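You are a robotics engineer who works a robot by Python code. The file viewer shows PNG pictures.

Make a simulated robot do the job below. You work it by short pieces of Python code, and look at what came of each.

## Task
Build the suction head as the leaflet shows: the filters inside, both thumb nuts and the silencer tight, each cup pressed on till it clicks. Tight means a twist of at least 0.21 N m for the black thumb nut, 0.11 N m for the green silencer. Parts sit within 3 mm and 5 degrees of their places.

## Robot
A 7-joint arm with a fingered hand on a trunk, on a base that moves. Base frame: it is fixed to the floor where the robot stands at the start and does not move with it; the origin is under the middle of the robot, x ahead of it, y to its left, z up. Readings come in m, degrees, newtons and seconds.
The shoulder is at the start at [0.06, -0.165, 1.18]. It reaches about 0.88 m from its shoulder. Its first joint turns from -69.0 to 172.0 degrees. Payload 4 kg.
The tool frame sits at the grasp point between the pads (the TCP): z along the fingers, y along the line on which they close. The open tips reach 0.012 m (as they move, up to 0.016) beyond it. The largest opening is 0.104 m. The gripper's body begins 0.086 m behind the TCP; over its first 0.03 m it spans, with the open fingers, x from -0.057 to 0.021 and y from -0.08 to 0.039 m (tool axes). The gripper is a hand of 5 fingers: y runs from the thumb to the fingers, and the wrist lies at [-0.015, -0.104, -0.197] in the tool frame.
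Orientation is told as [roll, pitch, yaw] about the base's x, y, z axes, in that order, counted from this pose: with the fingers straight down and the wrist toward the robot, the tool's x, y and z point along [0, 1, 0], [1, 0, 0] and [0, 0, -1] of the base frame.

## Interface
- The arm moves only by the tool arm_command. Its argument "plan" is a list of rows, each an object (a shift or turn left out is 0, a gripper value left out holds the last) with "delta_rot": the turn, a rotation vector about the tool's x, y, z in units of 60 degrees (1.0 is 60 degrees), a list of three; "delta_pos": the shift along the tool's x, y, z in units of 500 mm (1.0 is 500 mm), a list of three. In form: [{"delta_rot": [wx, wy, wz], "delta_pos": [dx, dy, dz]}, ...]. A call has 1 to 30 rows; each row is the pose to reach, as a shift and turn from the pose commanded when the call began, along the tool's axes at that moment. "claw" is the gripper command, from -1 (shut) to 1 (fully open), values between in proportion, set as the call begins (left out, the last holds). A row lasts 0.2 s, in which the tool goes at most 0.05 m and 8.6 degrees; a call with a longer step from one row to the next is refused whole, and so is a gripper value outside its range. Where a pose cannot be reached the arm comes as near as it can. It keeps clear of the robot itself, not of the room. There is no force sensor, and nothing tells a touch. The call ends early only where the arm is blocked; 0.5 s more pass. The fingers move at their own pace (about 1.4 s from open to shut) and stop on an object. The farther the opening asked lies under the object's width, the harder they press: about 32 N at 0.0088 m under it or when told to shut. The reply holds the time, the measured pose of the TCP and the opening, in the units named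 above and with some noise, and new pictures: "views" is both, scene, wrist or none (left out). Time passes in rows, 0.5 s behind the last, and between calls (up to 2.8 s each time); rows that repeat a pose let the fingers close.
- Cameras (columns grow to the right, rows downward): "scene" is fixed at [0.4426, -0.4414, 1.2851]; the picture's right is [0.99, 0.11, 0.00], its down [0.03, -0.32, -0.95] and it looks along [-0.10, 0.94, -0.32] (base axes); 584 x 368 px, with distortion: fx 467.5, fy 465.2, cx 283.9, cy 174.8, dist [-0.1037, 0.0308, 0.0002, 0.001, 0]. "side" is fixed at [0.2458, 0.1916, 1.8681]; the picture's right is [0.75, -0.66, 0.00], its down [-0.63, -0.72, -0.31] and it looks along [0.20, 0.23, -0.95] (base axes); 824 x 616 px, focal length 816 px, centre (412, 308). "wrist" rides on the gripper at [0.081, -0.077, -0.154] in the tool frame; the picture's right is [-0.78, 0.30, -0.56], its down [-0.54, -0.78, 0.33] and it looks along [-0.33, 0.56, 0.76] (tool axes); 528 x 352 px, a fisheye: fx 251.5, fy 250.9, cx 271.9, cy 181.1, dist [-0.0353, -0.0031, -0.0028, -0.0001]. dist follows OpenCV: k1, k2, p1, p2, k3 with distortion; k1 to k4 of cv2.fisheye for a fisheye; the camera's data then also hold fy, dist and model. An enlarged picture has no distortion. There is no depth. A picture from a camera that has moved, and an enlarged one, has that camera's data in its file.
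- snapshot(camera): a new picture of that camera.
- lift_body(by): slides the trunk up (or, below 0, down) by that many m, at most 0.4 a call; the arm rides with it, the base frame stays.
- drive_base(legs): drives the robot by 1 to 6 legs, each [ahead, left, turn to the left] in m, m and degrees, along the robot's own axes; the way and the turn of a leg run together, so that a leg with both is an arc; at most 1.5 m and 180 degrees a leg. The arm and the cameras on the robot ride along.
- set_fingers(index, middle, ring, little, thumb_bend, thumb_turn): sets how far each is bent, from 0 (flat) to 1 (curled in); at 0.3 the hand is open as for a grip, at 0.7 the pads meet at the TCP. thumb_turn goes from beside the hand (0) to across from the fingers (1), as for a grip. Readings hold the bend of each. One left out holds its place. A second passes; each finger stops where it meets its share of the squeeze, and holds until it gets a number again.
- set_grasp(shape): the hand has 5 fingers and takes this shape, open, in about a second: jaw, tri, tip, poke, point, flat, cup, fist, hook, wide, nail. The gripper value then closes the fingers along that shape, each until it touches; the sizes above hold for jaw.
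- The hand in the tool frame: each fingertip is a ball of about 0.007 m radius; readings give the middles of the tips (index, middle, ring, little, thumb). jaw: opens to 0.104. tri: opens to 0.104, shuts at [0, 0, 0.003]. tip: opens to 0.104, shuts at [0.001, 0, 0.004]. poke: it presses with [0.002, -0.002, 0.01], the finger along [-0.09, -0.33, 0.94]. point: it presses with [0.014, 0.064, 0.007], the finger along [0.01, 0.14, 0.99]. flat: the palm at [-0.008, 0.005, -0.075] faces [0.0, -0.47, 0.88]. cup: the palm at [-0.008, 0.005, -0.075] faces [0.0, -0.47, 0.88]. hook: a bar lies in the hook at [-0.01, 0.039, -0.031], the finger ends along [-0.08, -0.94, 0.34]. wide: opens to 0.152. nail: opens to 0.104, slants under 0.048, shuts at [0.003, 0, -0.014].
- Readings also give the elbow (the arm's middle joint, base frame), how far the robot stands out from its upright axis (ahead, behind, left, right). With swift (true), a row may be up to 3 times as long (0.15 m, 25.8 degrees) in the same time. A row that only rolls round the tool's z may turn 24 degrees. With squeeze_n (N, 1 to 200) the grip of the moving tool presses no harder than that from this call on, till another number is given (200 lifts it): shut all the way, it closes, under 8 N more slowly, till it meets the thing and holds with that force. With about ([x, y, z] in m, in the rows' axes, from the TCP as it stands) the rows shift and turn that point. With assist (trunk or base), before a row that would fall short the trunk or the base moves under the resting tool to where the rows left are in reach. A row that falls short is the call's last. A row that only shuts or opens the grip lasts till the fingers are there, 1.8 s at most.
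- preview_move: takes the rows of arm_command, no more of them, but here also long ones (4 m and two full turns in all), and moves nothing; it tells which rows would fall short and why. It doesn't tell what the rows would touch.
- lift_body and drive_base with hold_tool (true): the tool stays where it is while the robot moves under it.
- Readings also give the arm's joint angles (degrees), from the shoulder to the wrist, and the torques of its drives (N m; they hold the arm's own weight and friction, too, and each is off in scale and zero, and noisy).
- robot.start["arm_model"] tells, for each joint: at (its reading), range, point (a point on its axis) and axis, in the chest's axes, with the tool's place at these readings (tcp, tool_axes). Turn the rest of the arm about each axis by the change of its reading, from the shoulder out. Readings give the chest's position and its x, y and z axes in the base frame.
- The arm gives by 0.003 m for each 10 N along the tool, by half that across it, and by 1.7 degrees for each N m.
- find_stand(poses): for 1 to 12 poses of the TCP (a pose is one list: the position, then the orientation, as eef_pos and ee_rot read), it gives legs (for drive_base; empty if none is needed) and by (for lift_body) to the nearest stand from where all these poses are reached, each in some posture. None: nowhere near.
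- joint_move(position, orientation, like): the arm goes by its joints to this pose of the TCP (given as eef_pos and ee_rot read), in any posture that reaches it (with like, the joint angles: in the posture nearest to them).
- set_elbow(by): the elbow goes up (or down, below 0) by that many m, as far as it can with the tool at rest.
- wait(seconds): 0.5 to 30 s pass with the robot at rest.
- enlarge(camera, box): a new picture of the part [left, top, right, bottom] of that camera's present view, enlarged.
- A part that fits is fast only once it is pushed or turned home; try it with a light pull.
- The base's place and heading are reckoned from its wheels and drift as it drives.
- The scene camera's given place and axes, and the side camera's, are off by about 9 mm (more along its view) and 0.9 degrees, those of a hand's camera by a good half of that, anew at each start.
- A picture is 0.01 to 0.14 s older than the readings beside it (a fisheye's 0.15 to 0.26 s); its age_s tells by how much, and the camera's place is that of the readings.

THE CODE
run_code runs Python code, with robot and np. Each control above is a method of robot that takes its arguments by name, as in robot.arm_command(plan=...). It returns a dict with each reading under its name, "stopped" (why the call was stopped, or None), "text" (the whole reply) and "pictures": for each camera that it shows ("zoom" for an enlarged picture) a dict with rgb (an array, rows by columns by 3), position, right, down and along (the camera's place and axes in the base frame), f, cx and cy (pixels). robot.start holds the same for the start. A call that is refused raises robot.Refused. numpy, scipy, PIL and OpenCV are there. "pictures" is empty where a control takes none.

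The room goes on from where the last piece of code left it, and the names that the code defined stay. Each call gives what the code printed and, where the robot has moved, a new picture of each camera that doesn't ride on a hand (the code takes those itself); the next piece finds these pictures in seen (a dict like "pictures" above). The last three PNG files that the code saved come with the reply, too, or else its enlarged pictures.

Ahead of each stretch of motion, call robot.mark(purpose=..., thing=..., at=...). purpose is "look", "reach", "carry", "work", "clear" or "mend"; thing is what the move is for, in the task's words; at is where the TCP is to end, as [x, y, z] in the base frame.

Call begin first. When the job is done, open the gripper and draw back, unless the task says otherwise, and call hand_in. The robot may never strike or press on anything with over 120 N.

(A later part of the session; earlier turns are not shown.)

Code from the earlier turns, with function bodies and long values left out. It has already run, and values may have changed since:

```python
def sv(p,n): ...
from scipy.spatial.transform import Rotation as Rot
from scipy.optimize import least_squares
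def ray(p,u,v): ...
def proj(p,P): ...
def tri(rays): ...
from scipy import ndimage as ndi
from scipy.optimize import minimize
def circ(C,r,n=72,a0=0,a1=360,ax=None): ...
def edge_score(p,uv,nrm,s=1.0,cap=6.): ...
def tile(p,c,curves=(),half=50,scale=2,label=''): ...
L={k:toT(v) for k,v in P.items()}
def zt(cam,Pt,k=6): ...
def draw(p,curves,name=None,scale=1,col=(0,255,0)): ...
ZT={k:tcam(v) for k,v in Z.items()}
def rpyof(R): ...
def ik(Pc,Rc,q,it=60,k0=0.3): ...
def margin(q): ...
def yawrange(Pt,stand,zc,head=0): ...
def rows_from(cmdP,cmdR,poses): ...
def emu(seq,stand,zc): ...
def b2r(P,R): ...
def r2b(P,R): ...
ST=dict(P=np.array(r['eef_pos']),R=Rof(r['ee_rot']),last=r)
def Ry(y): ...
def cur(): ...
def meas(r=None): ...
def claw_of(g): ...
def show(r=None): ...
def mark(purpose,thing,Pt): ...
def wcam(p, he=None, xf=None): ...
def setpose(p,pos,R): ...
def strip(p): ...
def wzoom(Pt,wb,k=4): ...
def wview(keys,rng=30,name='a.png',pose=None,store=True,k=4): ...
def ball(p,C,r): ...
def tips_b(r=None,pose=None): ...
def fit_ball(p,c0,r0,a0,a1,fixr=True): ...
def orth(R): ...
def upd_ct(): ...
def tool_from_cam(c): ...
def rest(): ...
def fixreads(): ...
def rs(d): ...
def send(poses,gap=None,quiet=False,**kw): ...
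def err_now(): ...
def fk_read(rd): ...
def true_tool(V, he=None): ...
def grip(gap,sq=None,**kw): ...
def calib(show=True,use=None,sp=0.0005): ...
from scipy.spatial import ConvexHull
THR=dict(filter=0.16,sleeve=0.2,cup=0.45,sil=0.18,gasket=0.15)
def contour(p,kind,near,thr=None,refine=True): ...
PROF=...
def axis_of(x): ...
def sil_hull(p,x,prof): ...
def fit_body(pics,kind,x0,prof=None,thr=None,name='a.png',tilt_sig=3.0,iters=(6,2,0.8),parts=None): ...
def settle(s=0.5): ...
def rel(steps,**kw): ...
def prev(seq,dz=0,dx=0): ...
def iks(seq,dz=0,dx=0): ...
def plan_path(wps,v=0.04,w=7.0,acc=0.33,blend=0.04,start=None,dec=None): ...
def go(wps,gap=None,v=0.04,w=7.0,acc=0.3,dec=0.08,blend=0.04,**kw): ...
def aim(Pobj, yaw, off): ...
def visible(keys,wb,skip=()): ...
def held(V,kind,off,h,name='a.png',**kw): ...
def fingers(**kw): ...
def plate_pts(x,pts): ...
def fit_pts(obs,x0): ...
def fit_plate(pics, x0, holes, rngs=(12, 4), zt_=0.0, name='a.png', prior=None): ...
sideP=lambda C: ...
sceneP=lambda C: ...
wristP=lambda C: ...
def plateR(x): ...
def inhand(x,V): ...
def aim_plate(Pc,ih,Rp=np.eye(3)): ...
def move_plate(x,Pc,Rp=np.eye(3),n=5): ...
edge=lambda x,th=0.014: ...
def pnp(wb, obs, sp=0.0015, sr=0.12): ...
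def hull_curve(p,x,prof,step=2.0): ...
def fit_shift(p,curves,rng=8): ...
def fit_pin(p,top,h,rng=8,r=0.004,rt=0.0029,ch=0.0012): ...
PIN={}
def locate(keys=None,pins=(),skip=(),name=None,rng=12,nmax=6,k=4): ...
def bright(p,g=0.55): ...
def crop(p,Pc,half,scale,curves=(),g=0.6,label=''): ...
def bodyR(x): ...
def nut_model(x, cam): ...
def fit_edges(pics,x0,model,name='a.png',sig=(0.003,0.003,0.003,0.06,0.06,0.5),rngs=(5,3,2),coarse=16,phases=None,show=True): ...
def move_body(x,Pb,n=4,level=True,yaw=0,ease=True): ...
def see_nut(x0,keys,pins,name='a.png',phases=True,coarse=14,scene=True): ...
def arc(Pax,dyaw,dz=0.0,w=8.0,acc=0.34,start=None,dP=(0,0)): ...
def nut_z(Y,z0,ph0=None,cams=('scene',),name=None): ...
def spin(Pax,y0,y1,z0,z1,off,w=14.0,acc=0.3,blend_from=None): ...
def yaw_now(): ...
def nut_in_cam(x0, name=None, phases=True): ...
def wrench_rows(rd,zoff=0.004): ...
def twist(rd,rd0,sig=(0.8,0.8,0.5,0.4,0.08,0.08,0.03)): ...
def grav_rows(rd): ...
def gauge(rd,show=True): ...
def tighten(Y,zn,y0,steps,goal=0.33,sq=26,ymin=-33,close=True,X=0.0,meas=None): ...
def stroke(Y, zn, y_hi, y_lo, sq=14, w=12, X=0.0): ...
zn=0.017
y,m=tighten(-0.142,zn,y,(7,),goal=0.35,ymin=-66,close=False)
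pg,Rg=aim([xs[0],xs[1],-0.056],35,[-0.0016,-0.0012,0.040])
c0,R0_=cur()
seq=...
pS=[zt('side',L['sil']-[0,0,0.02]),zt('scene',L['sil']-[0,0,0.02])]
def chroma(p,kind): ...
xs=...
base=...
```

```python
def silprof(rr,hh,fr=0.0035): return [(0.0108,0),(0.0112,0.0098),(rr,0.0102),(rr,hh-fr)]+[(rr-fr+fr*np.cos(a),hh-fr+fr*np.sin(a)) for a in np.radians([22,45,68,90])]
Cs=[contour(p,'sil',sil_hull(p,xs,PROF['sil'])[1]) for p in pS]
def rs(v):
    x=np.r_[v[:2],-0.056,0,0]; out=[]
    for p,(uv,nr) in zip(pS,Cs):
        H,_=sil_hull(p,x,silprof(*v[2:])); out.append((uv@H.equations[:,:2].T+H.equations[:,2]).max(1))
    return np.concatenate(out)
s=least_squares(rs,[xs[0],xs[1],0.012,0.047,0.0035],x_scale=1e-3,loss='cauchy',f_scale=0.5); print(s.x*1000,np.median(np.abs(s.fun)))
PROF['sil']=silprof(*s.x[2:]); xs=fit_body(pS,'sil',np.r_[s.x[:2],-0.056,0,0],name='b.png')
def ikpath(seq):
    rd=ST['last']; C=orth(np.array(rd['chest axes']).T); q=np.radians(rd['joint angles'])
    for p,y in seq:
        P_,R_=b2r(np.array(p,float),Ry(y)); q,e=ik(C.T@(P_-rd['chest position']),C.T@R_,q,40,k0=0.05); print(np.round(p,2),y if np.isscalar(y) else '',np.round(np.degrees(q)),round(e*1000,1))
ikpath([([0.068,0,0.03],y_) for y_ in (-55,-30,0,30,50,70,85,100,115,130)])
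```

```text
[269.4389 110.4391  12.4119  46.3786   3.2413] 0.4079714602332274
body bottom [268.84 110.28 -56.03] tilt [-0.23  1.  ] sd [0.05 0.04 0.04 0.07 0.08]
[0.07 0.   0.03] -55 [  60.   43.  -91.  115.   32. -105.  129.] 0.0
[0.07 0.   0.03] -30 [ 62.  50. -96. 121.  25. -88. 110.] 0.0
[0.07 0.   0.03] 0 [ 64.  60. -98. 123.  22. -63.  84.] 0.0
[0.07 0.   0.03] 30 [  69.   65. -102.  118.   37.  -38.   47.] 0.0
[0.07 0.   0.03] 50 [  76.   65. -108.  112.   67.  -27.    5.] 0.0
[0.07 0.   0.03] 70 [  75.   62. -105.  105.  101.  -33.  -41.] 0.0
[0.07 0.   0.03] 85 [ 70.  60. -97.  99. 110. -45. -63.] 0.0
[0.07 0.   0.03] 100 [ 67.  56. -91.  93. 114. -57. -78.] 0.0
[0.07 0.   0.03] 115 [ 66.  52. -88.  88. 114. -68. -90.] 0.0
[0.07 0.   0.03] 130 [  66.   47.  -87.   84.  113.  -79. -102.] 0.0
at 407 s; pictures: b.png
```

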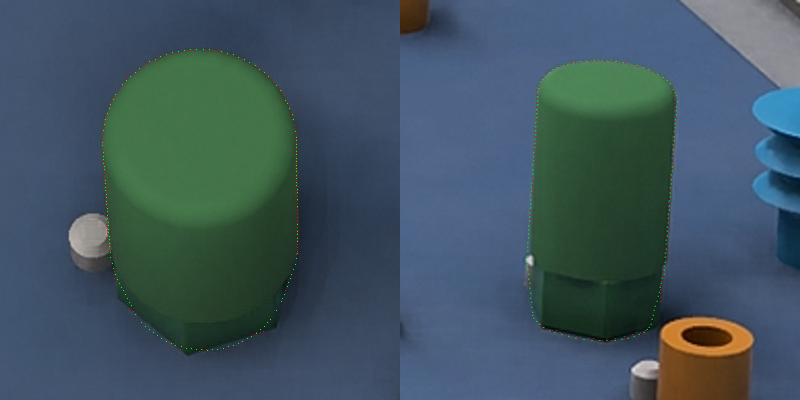

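```python
def rev_model(prof,rims=()):
    # outline of a convex body of revolution (and whole or front rims), in body coordinates
    def model(x,cam):
        R=bodyR(x); c=R.T@(cam-x[:3]); pts=np.vstack([circ([0,0,z],r,64) for r,z in prof])
        mid=np.array([0,0,np.mean([z for r,z in prof])]); a=(mid-c)/np.linalg.norm(mid-c); e1=np.cross(a,[0,0,1.]); e1/=np.linalg.norm(e1); e2=np.cross(a,e1)
        d=pts-c; uv=np.stack([d@e1,d@e2],1)/(d@a)[:,None]; v=pts[ConvexHull(uv).vertices]; P=[];Tn=[]
        for i in range(len(v)):
            t=v[(i+1)%len(v)]-v[i]; n=max(1,int(np.linalg.norm(t)/0.0008))
            for f in (np.arange(n)+0.5)/n: P.append(v[i]+t*f); Tn.append(t/np.linalg.norm(t))
        for r,z,whole in rims:
            for an in np.radians(np.arange(0,360,8)):
                e=np.array([np.cos(an),np.sin(an),0])
                if whole or e@c>0.3*np.hypot(c[0],c[1]): P.append(e*r+[0,0,z]); Tn.append([-e[1],e[0],0])
        return np.array(P),np.array(Tn)
    return model
sil_model=rev_model(PROF['sil'][2:])
xs=fit_edges(pS,np.r_[269.4e-3,110.4e-3,-0.056,0,0,0],sil_model,name='b.png',coarse=4,sig=(0.003,0.003,0.003,0.06,0.06,0.001))
pg,Rg=aim([xs[0],xs[1],-0.056],30,[-0.0016,-0.0012,0.038]); mark('reach','silencer',pg)
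c0,R0_=cur()
r=go([(c0+[0,0,0.055],R0_),([pg[0],pg[1],0.075],Rg),(pg,Rg)],blend=[0.025,0.05]); settle()
V=locate(keys=['sl1','cup1'],name='c.png'); pt,Rt=V['tool']; print('sil bottom in tool',Rt.T@(xs[:3]-pt)*1000)
tp=tips_b(pose=(pt,Rt))
p=zt('scene',pt); draw(p,[ball(p,tp[i],0.007) for i in (0,1,4)],'a.png',1.4)
```

```text
bottom [270.23 111.11 -55.94] tilt [ 1.   -1.14] phase 0.0
t411.7 cmd [269.7 112.3 -17.2] [-0.2  0.1 29.8] meas-cmd [0.8 1.7 1.2] [ 0.09  0.09 -0.02] gap 0.0402 q [67.3, 27.1, -94.0, 67.6, 60.9, -34.1, 23.5] chest z 1.3328
    cam-derived - cmd [ 1.5  1.7 -2.5] [0.19 0.36 0.16]
tool [271.26 113.12 -18.07] [ 0.32  0.17 29.71] true-cmd [ 1.59  0.83 -0.87] [ 0.4   0.36 -0.09] true-cam [-0.21 -1.41  1.31] res {'sl1': 0.04, 'cup1': 0.03}
sil bottom in tool [-1.4539 -1.7784 37.8686]
at 412 s; pictures: scene, side, b.png, c.png, a.png
```

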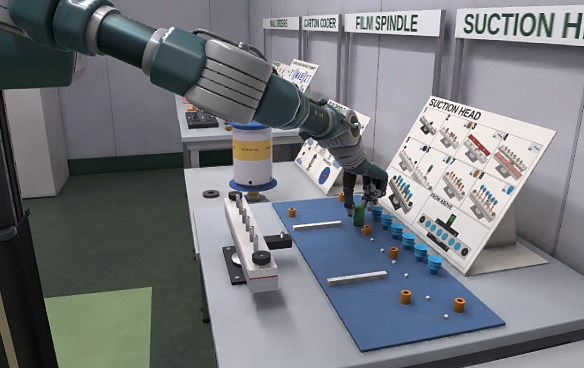

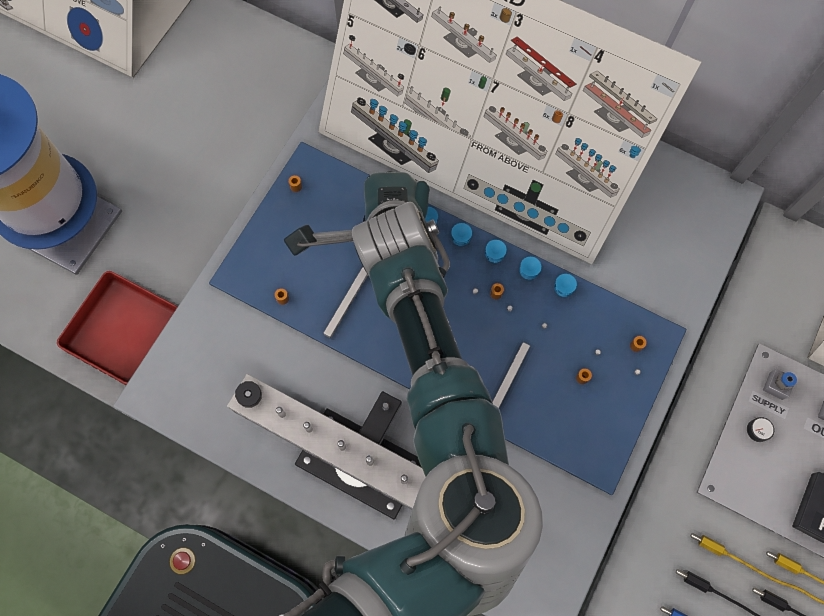

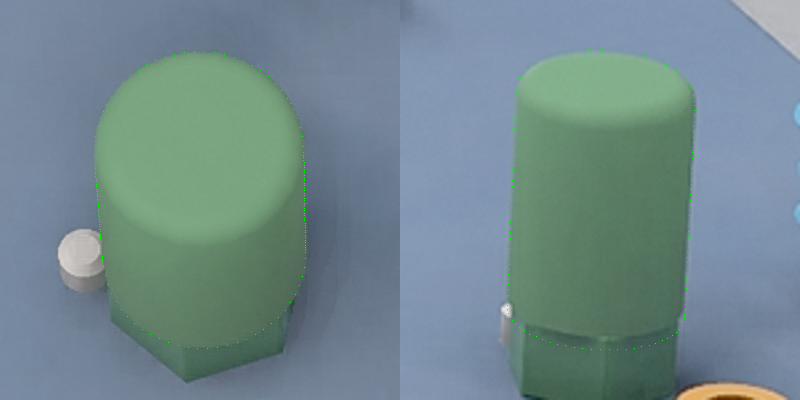

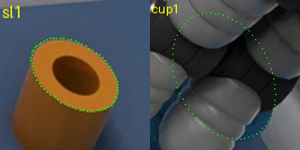

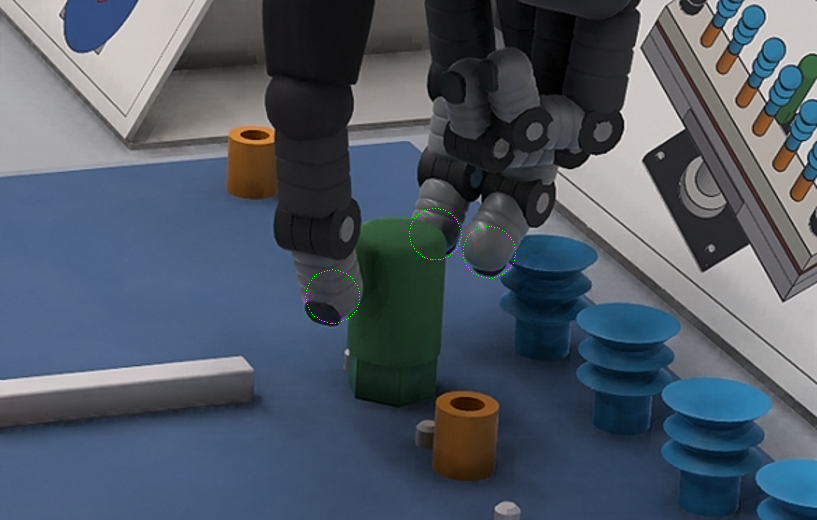

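```python
def silp(v): 
    rb,rt,zr,hh,fr=v; return [(rb,zr),(rt,hh-fr)]+[(rt-fr+fr*np.cos(a),hh-fr+fr*np.sin(a)) for a in np.radians([22,45,68,90])]
def sc_(v):
    m=rev_model(silp(v[2:])); x=np.r_[v[:2],-0.056,0,0,0]; t=0
    for p in pS:
        M=m(x,p['position']); X=x[:3]+M[0]; uv=proj(p,X); tt=proj(p,X+M[1]*1e-4)-uv; tt/=np.linalg.norm(tt,axis=1,keepdims=True); t+=edge_score(p,uv,np.stack([tt[:,1],-tt[:,0]],1),1.0)
    return -t
v0=np.array([269.4,110.4,12.3,12.3,12,46.4,3.2]); s=minimize(lambda v:sc_(v/1000),v0,method='Nelder-Mead',options=dict(initial_simplex=v0+np.vstack([np.zeros(7),np.eye(7)*0.3]),xatol=0.01,fatol=1e-4,maxfev=1200)); print(s.x)
sil_model=rev_model(silp(s.x[2:]/1000)); fit_edges(pS,np.r_[s.x[:2]/1000,-0.056,0,0,0],sil_model,name=None,coarse=0,sig=(0.003,0.003,0.003,0.06,0.06,0.001))
r=grip(0.0,14)
OFF=np.array([-0.002,-0.0016,0.038])
pp,Rp=aim([0.068,0,0.005],40,OFF); mark('carry','silencer',pp-[0,0,0.012])
c0,R0_=cur()
r=go([([c0[0],c0[1],0.068],R0_),(pp+[0,0,0.025],Rp),(pp,Rp)],blend=[0.04,0.02]); settle()
sv(robot.snapshot(camera='wrist')['pictures']['wrist'],'b.png')
def see_body(x0,model,h,keys,pins,name='a.png',coarse=20,k=5):
    V=locate(keys=keys,pins=pins); C=x0[:3]+[0,0,h/2]
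    x=fit_edges([wzoom(C,V['pose'],k),zt('scene',C)],x0,model,name=name,coarse=coarse,sig=(0.003,0.003,0.003,0.06,0.06,0.001),rngs=(7,5,3,2))
    pt,Rt=V['tool']; print('   in tool',np.round(Rt.T@(x[:3]-pt)*1000,2)); return V,x
V,xs=see_body(np.r_[0.068,0,0.005,0,0,0],sil_model,0.05,['sl2','sl1'],['n1','n2'])
```

```text
[269.5062 110.5288  12.4753  12.4593  12.2414  46.3961   3.5233]
bottom [269.48 110.59 -55.99] tilt [0.21 0.02] phase 0.0
t413.5 gap 0.0212 bend [0.65, 0.62, 0.95, 0.96, 0.6, 1.0] tips [[8.7, 14.4, 3.6], [-8.1, 18.3, 3.2], [0.2, -19.5, 3.8]]
t416.5 cmd [67.1  1.8 43.8] [-0.2  0.1 39.8] meas-cmd [ 0.4 -0.3 -0.4] [ 0.07 -0.06 -0.12] gap 0.017 q [67.6, 66.6, -97.5, 117.5, 51.4, -35.2, 26.1] chest z 1.3324
    cam-derived - cmd [-1.4  0.6 -0.4] [ 0.05  0.16 -0.04]
tool [67.42  2.25 42.67] [-0.07  0.21 39.82] true-cmd [ 0.28  0.48 -1.13] [0.01 0.17 0.02] true-cam [ 1.35  0.12 -0.85] res {'sl2': 0.0, 'sl1': 0.0, 'n1': 0.02, 'n2': 0.03}
bottom [67.08 -1.11  5.09] tilt [-1.18  3.26] phase 30.0
   in tool [-2.31 -2.27 37.6 ]
at 417 s; pictures: scene, side, b.png, a.png
```

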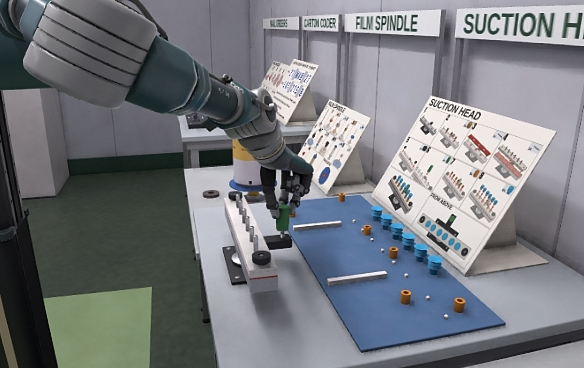

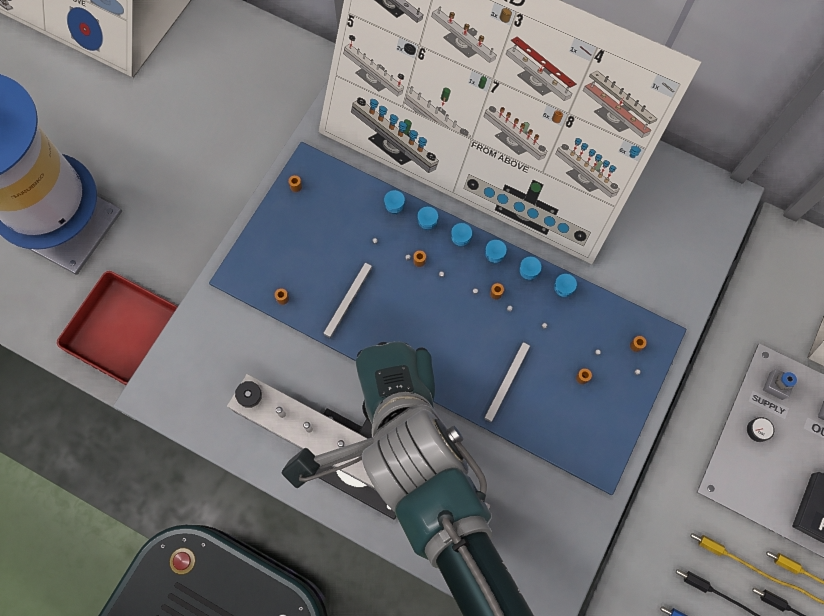

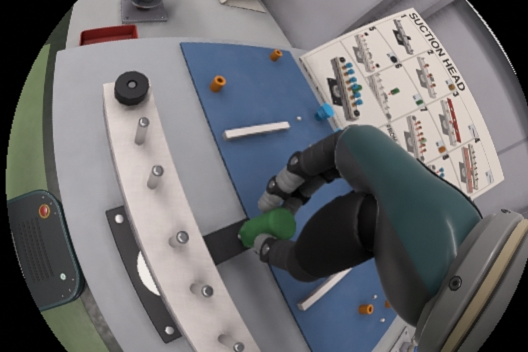

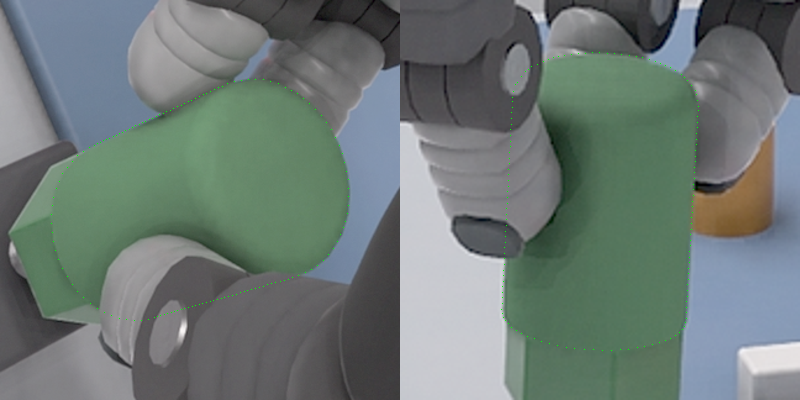

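```python
q=PIN['stS']; X,e=tri([ray(p,*fit_pin(p,q['top'],q['h'],rng=4)[0]) for p in (ZT['s1'],ZT['c1'])]); print('stud',X*1000,e)
r=send(move_body(xs,[0.068,0,0.002],n=4)); settle()
V,xs=see_body(np.r_[0.068,0,0.002,0,0,0],sil_model,0.05,['sl2','sl1'],['n1','n2'],coarse=10)
```

```text
stud [67.9585  0.1341 -0.619 ] [2.46228076470095e-05, 2.4622807646997118e-05]
t418.0 cmd [65.9  2.1 40.7] [-1.4 -3.2 39.8] meas-cmd [ 0.3 -0.1  0.6] [ 0.01 -0.02  0.05] gap 0.017 q [64.5, 67.7, -96.3, 118.5, 44.5, -32.0, 29.7] chest z 1.3324
    cam-derived - cmd [ 0.1  1.4 -1.2] [0.09 0.08 0.14]
tool [66.94  2.78 39.25] [-1.32 -3.05 39.92] true-cmd [ 1.08  0.71 -1.45] [-0.04  0.13  0.09] true-cam [ 0.65 -0.62 -0.19] res {'sl2': 0.06, 'sl1': 0.03, 'n1': 0.03, 'n2': 0.01}
bottom [68.76  0.22  1.57] tilt [-0.04  0.04] phase 30.0
   in tool [-2.27 -2.25 37.68]
at 419 s; pictures: scene, side, a.png
```

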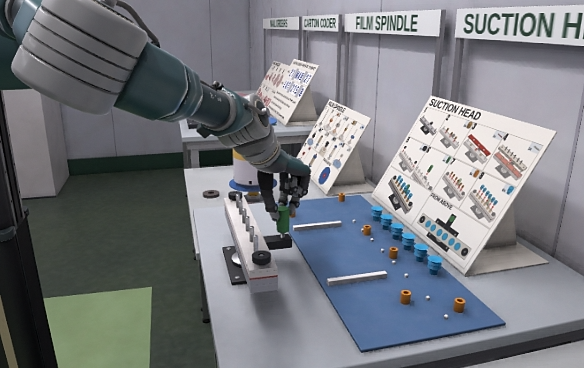

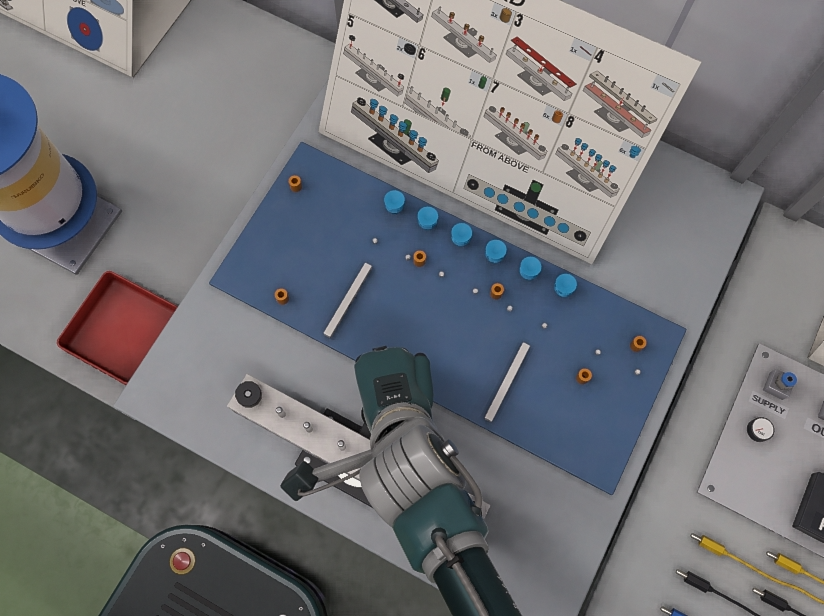

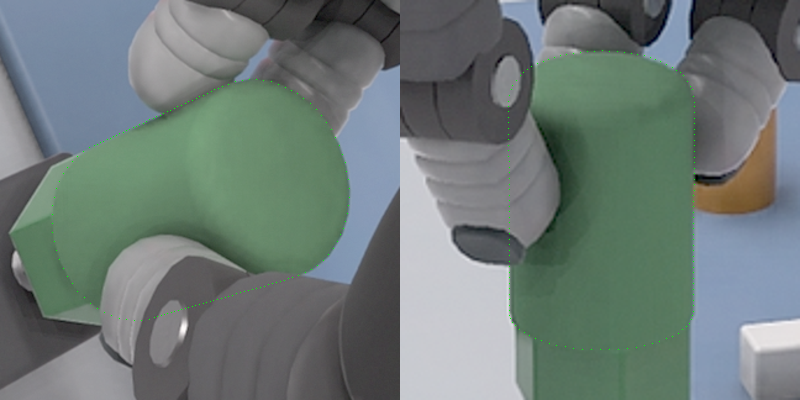

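```python
dx,dy=-0.65,-0.15
r=rel([[dx,dy,-1.2],[dx,dy,-3],[dx,dy,-5.5],[dx,dy,-8],[dx,dy,-9.5],[dx,dy,-10.3]]); settle(); print(ST['last']['joint torques'])
V,xs=see_body(np.r_[0.068,0,-0.007,0,0,0],sil_model,0.05,['sl2','sl1'],['n1','n2'],coarse=14)
```

```text
t420.2 cmd [65.2  1.9 30.4] [-1.4 -3.2 39.8] meas-cmd [0.3 0.5 0.4] [-0.05  0.05 -0.15] gap 0.0177 q [63.0, 67.2, -96.2, 117.6, 42.6, -31.2, 30.6] chest z 1.3324
    cam-derived - cmd [-0.1  1.  -2. ] [0.07 0.16 0.02]
[8.88, 4.89, 4.98, 2.99, -0.11, 0.59, 0.02]
tool [66.02  2.89 29.23] [-1.26 -3.05 39.9 ] true-cmd [ 0.81  0.97 -1.17] [0.   0.16 0.08] true-cam [0.91 0.01 0.86] res {'sl2': 0.03, 'sl1': 0.02, 'n1': 0.03, 'n2': 0.02}
bottom [68.11  0.27 -8.07] tilt [0.12 0.03] phase 0.0
   in tool [-2.53 -2.06 37.31]
at 421 s; pictures: scene, side, a.png
```

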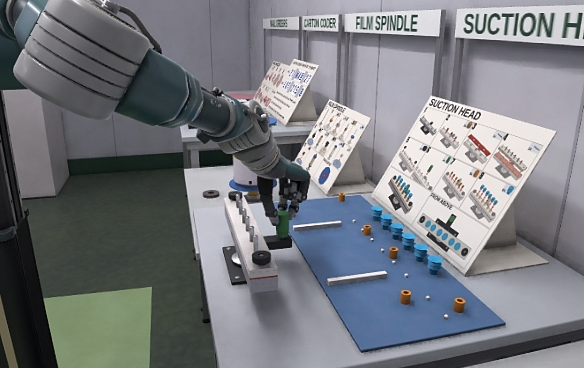

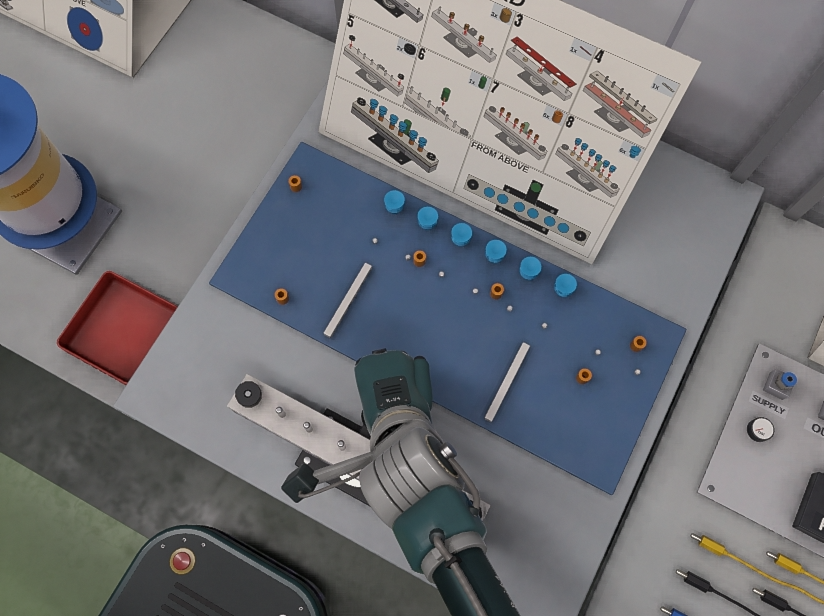

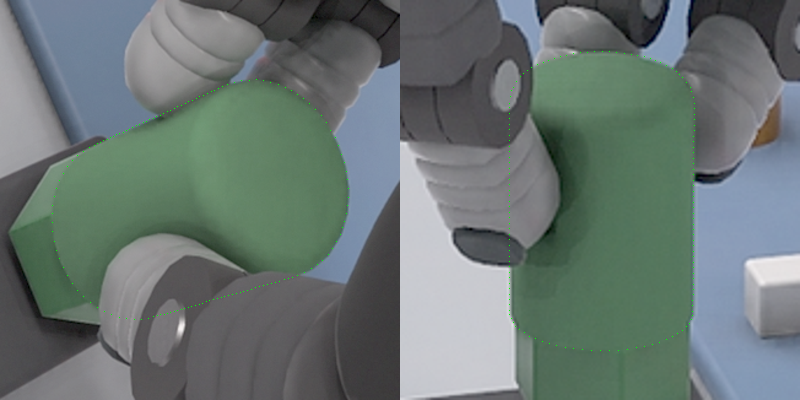

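```python
mark('work','silencer',cur()[0])
E=np.array([0.0008,0.0010,-0.0008]); ER=Rot.from_rotvec(np.radians([0.12,0.0,0.1])).as_matrix()
c,R=cur(); axc=np.array([0.068,0,0])-E
ps_=arc(axc,-86,dz=-0.0006,w=9,acc=0.3,start=(c-[0,0,0.0014],R)); print(prev(ps_[1::2]))
r=send([(c-[0,0,0.0014],R)]+ps_); gauge(r); settle()
def sil_z(z0,name='a.png'):
    x0=np.r_[0.068,0.0001,z0,0,0,0]
    return fit_edges([zt('scene',x0[:3]+[0,0,0.025])],x0,sil_model,name=name,sig=(0.0002,0.00002,0.003,0.002,0.002,0.001),coarse=6)
V,xs=see_body(np.r_[0.068,0,-0.008,0,0,0],sil_model,0.05,['sl2','sl3','sl4','cup3'],[],coarse=10); sil_z(-0.008,None)
```

```text
every row is in reach
t423.7 cmd [70.   1.2 28.4] [ -1.4  -3.2 -46.2] meas-cmd [0.9 1.6 2.7] [ 0.4   0.02 -0.14] gap 0.0177 q [46.7, 42.5, -76.9, 117.3, 18.4, -107.1, 112.0] chest z 1.331
    cam-derived - cmd [1.2 1.9 0.7] [ 0.69 -0.02 -0.01]
t423.7 yaw -46.3 twist -0.07 F [-2.9 -0.1 -0.3] gap 0.0177
tool [69.79  2.22 28.58] [ -0.95  -2.67 -46.18] true-cmd [-0.18  1.03  0.18] [0.66 0.05 0.01] true-cam [-1.32 -0.73 -0.45] res {'sl2': 0.01, 'sl3': 0.02, 'sl4': 0.02, 'cup3': 0.01}
bottom [67.97 -1.   -8.26] tilt [-1.48 -0.31] phase 0.0
   in tool [-2.93 -0.65 36.9 ]
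bottom [68.14  0.1  -8.42] tilt [-0.05 -0.05] phase 30.0
at 424 s; pictures: scene, side, a.png
```

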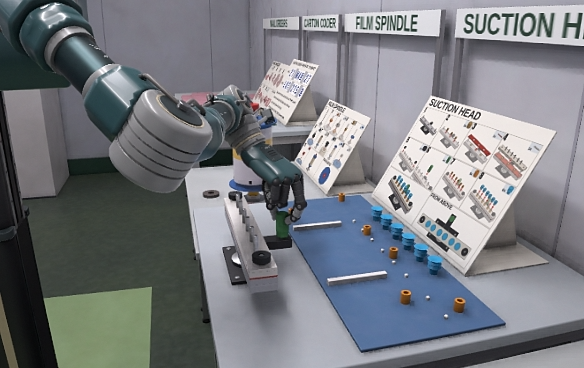

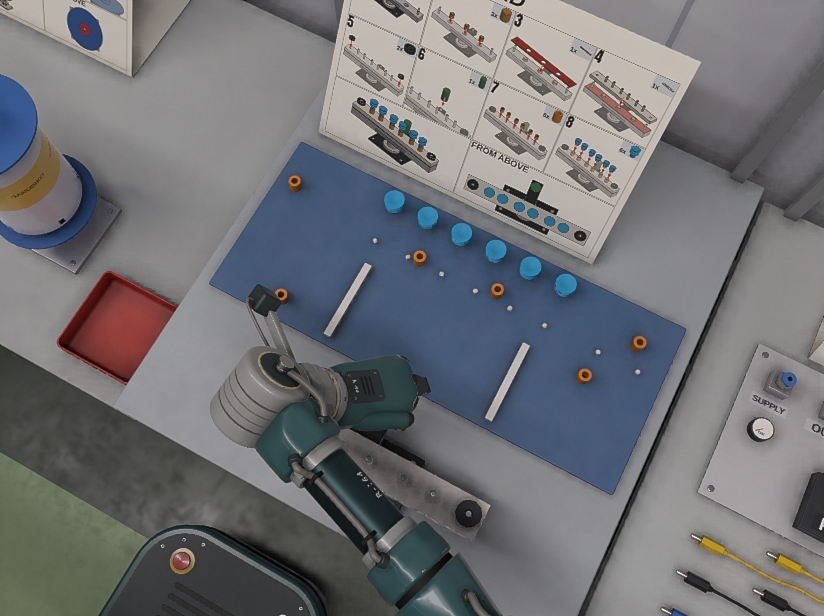

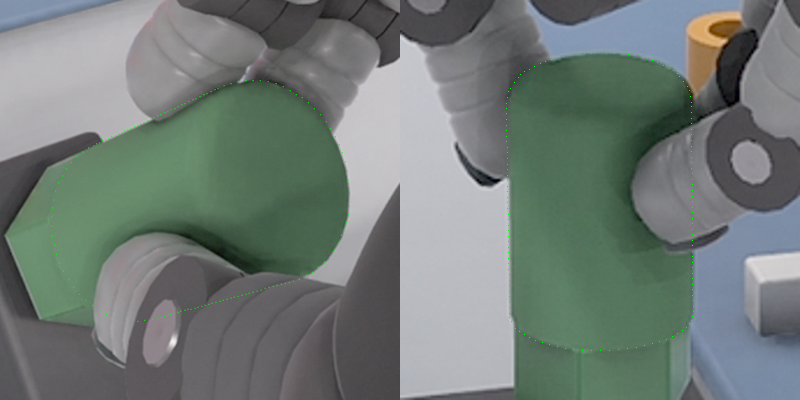

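```python
SOFF=np.array([-0.0014,-0.0016,0.037])
def sstroke(zs,y_hi,y_lo,sq=14,w=12):
    send([cur()],0.034,quiet=True); x=sil_z(zs)
    if abs(x[2]-zs)<0.0005: zs=x[2]
    send(spin([0.068,0],yaw_now(),y_hi,zs,zs,SOFF,w=14,blend_from=cur()),quiet=True)
    send([cur()],0.0,quiet=True,squeeze_n=sq)
    dz=1.25e-3*(y_hi-y_lo)/360
    r=send(spin([0.068,0],y_hi,y_lo,zs,zs-dz,SOFF,w=w),quiet=True); m=gauge(r); print('    q',r['joint angles'],'elbow',np.round(r2b(r['elbow'],np.eye(3))[0],2)); return zs-dz,m
zs=-0.0084
print(prev(spin([0.068,0],yaw_now(),122,zs,zs,SOFF,w=14)[::2]+spin([0.068,0],122,-43,zs,zs,SOFF,w=14)[::2]))
zs,m=sstroke(zs,122,-43)
zs,m=sstroke(zs,122,-43)
```

```text
every row is in reach
bottom [68.14  0.1  -8.42] tilt [-0.02 -0.02] phase 30.0
t434.2 yaw -43.1 twist -0.03 F [-2.2  2.3 -0.4] gap 0.0117
    q [51.4, 46.3, -82.2, 118.5, 22.9, -100.1, 113.4] elbow [-0.14 -0.23  0.27]
bottom [68.13  0.1  -8.98] tilt [-0.04  0.02] phase 30.0
t444.6 yaw -43.1 twist -0.07 F [-2.2  1.7 -0.4] gap 0.0169
    q [55.2, 46.6, -86.4, 118.6, 24.9, -99.0, 115.9] elbow [-0.13 -0.24  0.28]
at 445 s; pictures: scene, side, a.png
```

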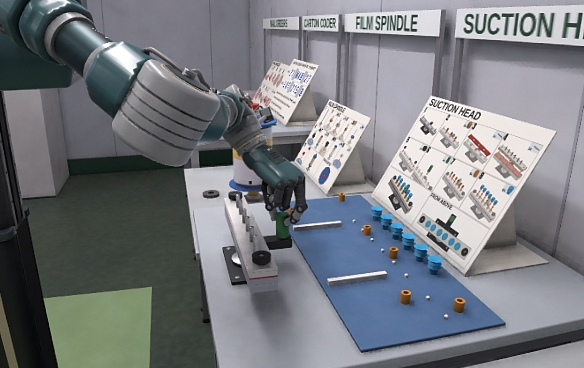

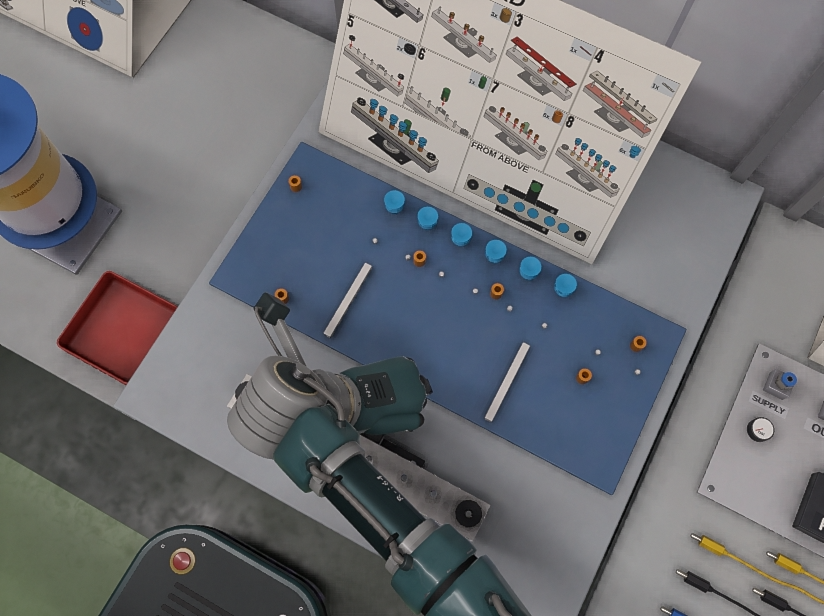

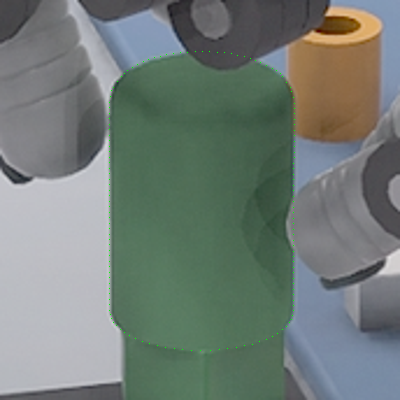

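```python
for i in range(4):
    zs,m=sstroke(zs,122,-43)
    if m<-0.16: break
print(zs)
draw(bright(zt('scene',[0.068,0,-0.005])),[circ([0.068,0,-0.012],0.012)],'b.png',1.5)
```

```text
bottom [68.14  0.1  -9.59] tilt [-0.04  0.01] phase 30.0
t454.7 yaw -43.1 twist -0.08 F [-1.7  1.4 -0.3] gap 0.014
    q [57.3, 46.4, -89.2, 118.4, 26.1, -98.3, 117.6] elbow [-0.12 -0.23  0.29]
bottom [ 68.14   0.1  -10.15] tilt [-0.04  0.  ] phase 30.0
t465.2 yaw -43.0 twist 0.00 F [-2.7  2.1 -0.5] gap 0.0149
    q [56.6, 46.6, -88.5, 118.5, 25.2, -98.3, 117.2] elbow [-0.12 -0.23  0.29]
bottom [ 68.05   0.1  -10.67] tilt [-0.05 -0.01] phase 30.0
t475.4 yaw -43.0 twist 0.02 F [ 0.   2.4 -0.2] gap 0.0166
    q [55.8, 46.2, -87.7, 118.2, 24.8, -98.8, 116.4] elbow [-0.13 -0.23  0.28]
bottom [ 68.02   0.1  -11.21] tilt [-0.04  0.02] phase 30.0
t485.9 yaw -43.3 twist -0.10 F [-3.   0.4 -0.4] gap 0.0146
    q [56.3, 46.2, -88.5, 118.2, 24.8, -98.5, 117.6] elbow [-0.12 -0.23  0.28]
-0.01178070472700314
at 486 s; pictures: scene, side, a.png, b.png
```

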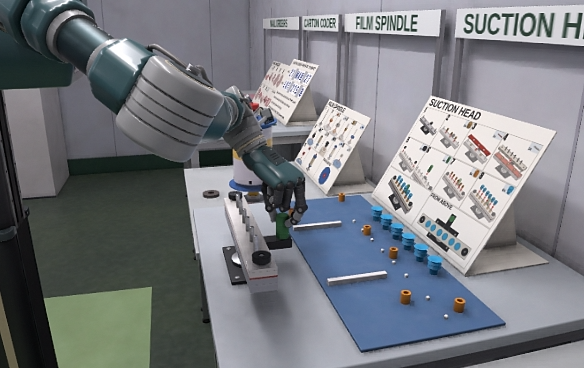

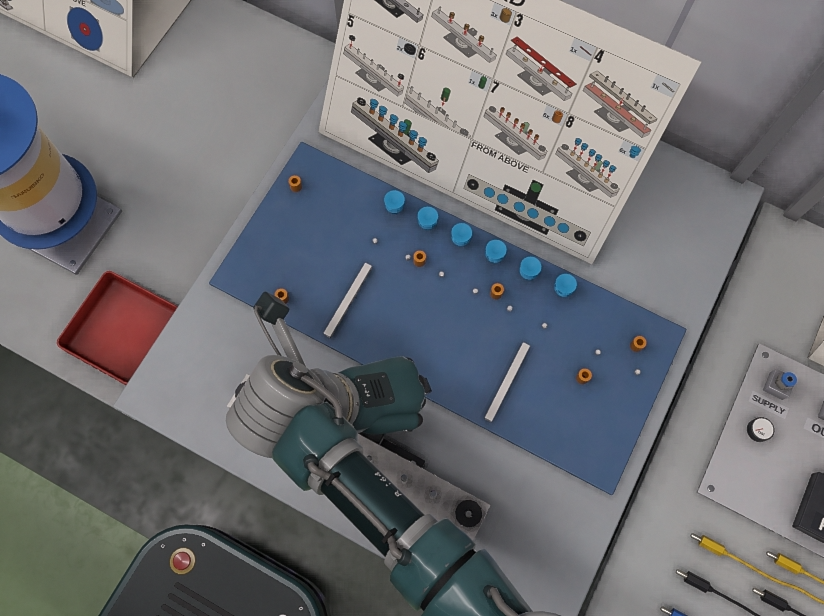

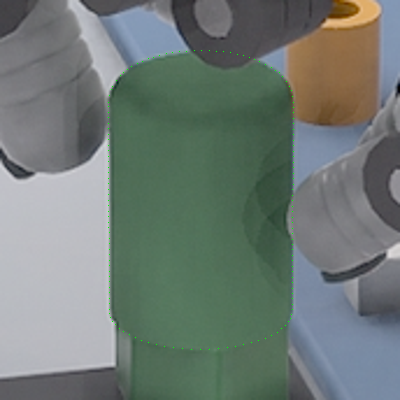

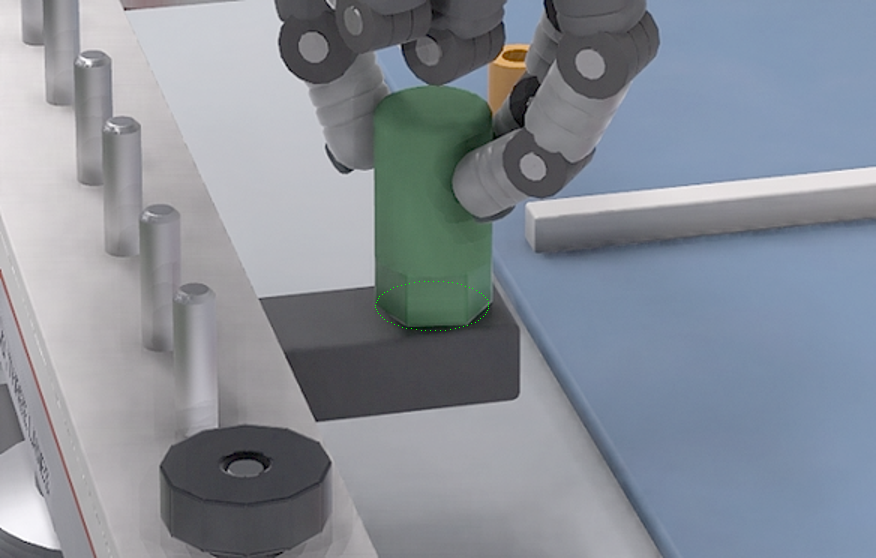

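```python
def hex_model(x,cam):
    R=bodyR(x); c=R.T@(cam-x[:3]); P=[];Tn=[]
    vs=np.array([[np.cos(a),np.sin(a),0] for a in np.radians(np.arange(8)*60)])*0.0124
    fac=[((vs[i]+vs[i+1])/2)@(c-(vs[i]+vs[i+1])/2)>0 for i in range(7)]
    for i in range(6):
        t=vs[i+1]-vs[i]
        if fac[i]:
            for f in np.linspace(0.1,0.9,10): P.append(vs[i]+t*f); Tn.append(t/np.linalg.norm(t))
        if fac[i] or fac[i+1]:
            for z in np.linspace(0.001,0.010,10): P.append(vs[i+1]+[0,0,z]); Tn.append([0,0,1.])
    return np.array(P),np.array(Tn)
def hex_phase(_=None,name=None):
    p=zt('scene',[0.068,0,-0.005]); best=[]
    for ph in np.arange(0,60,1.0):
        x=np.r_[0.0681,0.0001,zs,0,0,np.radians(ph)]; M=hex_model(x,p['position']); R=bodyR(x); X=x[:3]+M[0]@R.T; uv=proj(p,X); t=proj(p,X+M[1]@R.T*1e-4)-uv; t/=np.linalg.norm(t,axis=1,keepdims=True)
        best.append((edge_score(p,uv,np.stack([t[:,1],-t[:,0]],1),1.0),ph,uv))
    s,ph,uv=max(best,key=lambda b:b[0]); print('   hex phase',ph,'score %.2f / median %.2f'%(s,np.median([b[0] for b in best])))
    if name: tile(bright(p),uv.mean(0)-[0,40],[uv],half=110,scale=2).save(name)
    return ph
send([cur()],0.034,quiet=True); zs=sil_z(zs)[2]; hex_phase()
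NOFF=np.array([-0.0006,-0.0016,0.037])
send(spin([0.068,0],yaw_now(),122,zs,zs,NOFF,w=14,blend_from=cur()),quiet=True)
y,m=tighten(0.0,zs,122,(70,30,22,16,14,13),goal=0.2,sq=20,ymin=-44,X=0.068,meas=hex_phase)
print(y,m); sil_z(zs)
```

```text
bottom [ 68.03   0.1  -11.83] tilt [-0.09 -0.02] phase 30.0
   hex phase 51.0 score 3.79 / median 2.99
t492.5 yaw 121.8 twist -0.04 F [0.5 0.5 0. ] gap 0.0164
   hex phase 49.0 score 3.55 / median 2.84
t495.7 yaw 52.7 twist -0.43 F [ 5.9 -0.5  0.3] gap 0.0125
   hex phase 30.0 score 3.52 / median 2.56
52 -0.42758620840884615
bottom [ 68.     0.1  -11.84] tilt [-0.01  0.13] phase 30.0
at 496 s; pictures: scene, side, c.png, b.png, a.png
```

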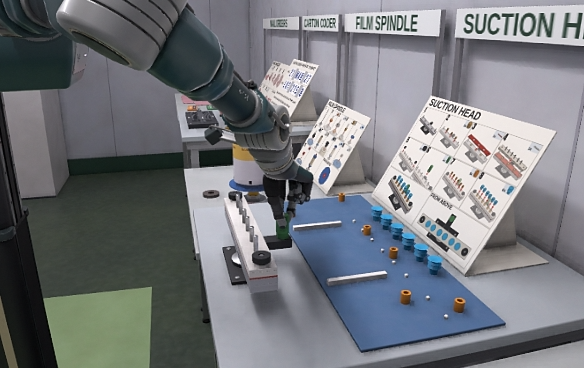

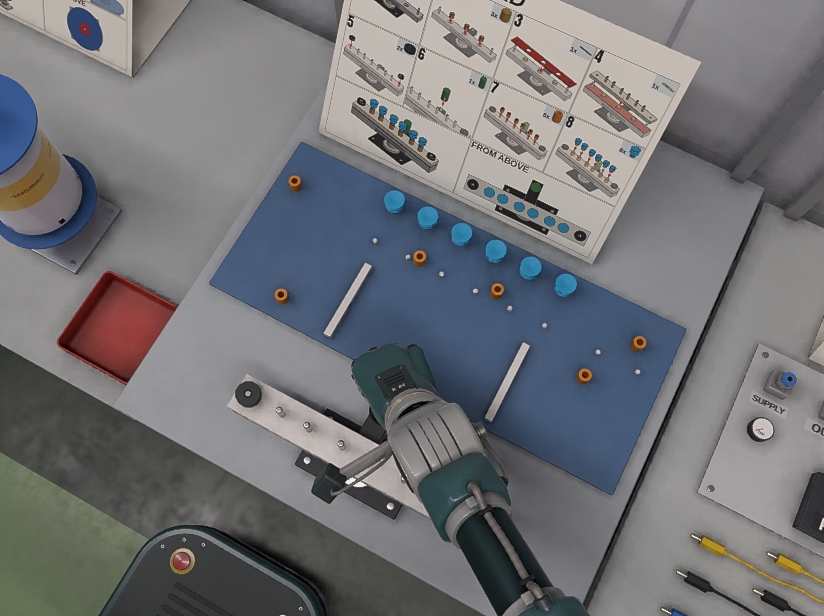

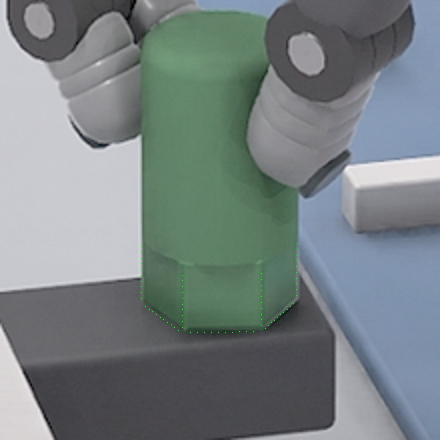

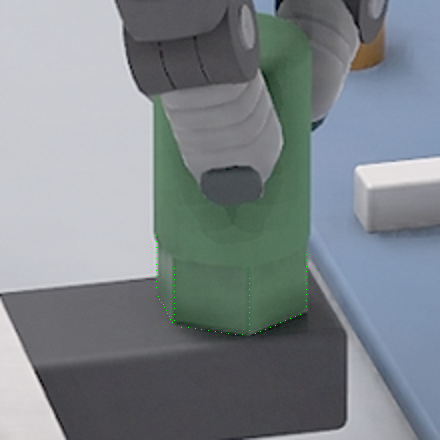

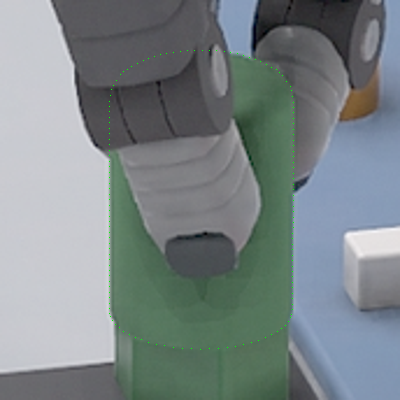

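```python
mark('clear','silencer',cur()[0])
r=grip(0.034); gauge(r); hex_phase(); sil_z(zs,None)
sl_model=rev_model([(0.0081,0),(0.0081,0.018)],rims=[(0.0081,0.018,False),(0.0046,0.018,True)])
SLP={}
for k in ('sl1','sl5','sl6','sl4','sl3'):
    x=fit_edges([zt('side',L[k]),zt('scene',L[k])],np.r_[L[k][:2],-0.0558,0,0,0],sl_model,name='a.png' if k=='sl4' else None,coarse=2,sig=(0.003,0.003,0.003,0.06,0.06,0.001))
c0,R0_=cur()
for yw in (76,-76):
    P4=np.r_[L['sl4'][:2],-0.04]
    print(yw,prev([(c0+[0,0,0.045],R0_),(P4+[0,0,0.11],yw),(P4,yw),(P4+[0,0,0.12],yw),([0.13,-0.03,0.085],yw/2),([0,-0.018,0.085],0),([0,-0.018,0.033],0)]))
ikpath([(P4,50),(P4,76)])
```

```text
t498.0 gap 0.0331 bend [0.57, 0.57, 0.95, 0.96, 0.57, 1.0] tips [[8.7, 24.4, 4.0], [-8.1, 23.9, 4.5], [-0.2, -24.8, 2.9]]
t498.0 yaw 51.9 twist -0.09 F [ 1.1 -0.4  0. ] gap 0.0331
   hex phase 30.0 score 3.70 / median 2.69
bottom [ 67.92   0.1  -11.75] tilt [0.01 0.11] phase 30.0
bottom [285.34 259.51 -55.58] tilt [ 0.18 -0.29] phase 30.0
bottom [ 225.7  -196.76  -55.68] tilt [-0.36 -0.51] phase 30.0
bottom [ 297.18 -240.4   -55.67] tilt [-0.32 -0.31] phase 30.0
bottom [275.8  -50.27 -55.56] tilt [-0.08 -0.54] phase 0.0
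bottom [268.56  59.69 -55.72] tilt [ 0.02 -0.25] phase 30.0
76 would fall short: row 3 (row 3: the arm is stretched; short by 0.017 m and 0.0 degrees; another posture of the arm reaches the last pose; with assist the robot looks for a place from which the rows are in reach)
-76 every row is in reach
[ 0.28 -0.05 -0.04] 50 [ 65.  35. -92.  46. 121. -39. -60.] 0.0
[ 0.28 -0.05 -0.04] 76 [  66.   14.  -76.    2.  121.  -71. -104.] 6.9
at 498 s; pictures: scene, side, a.png
```

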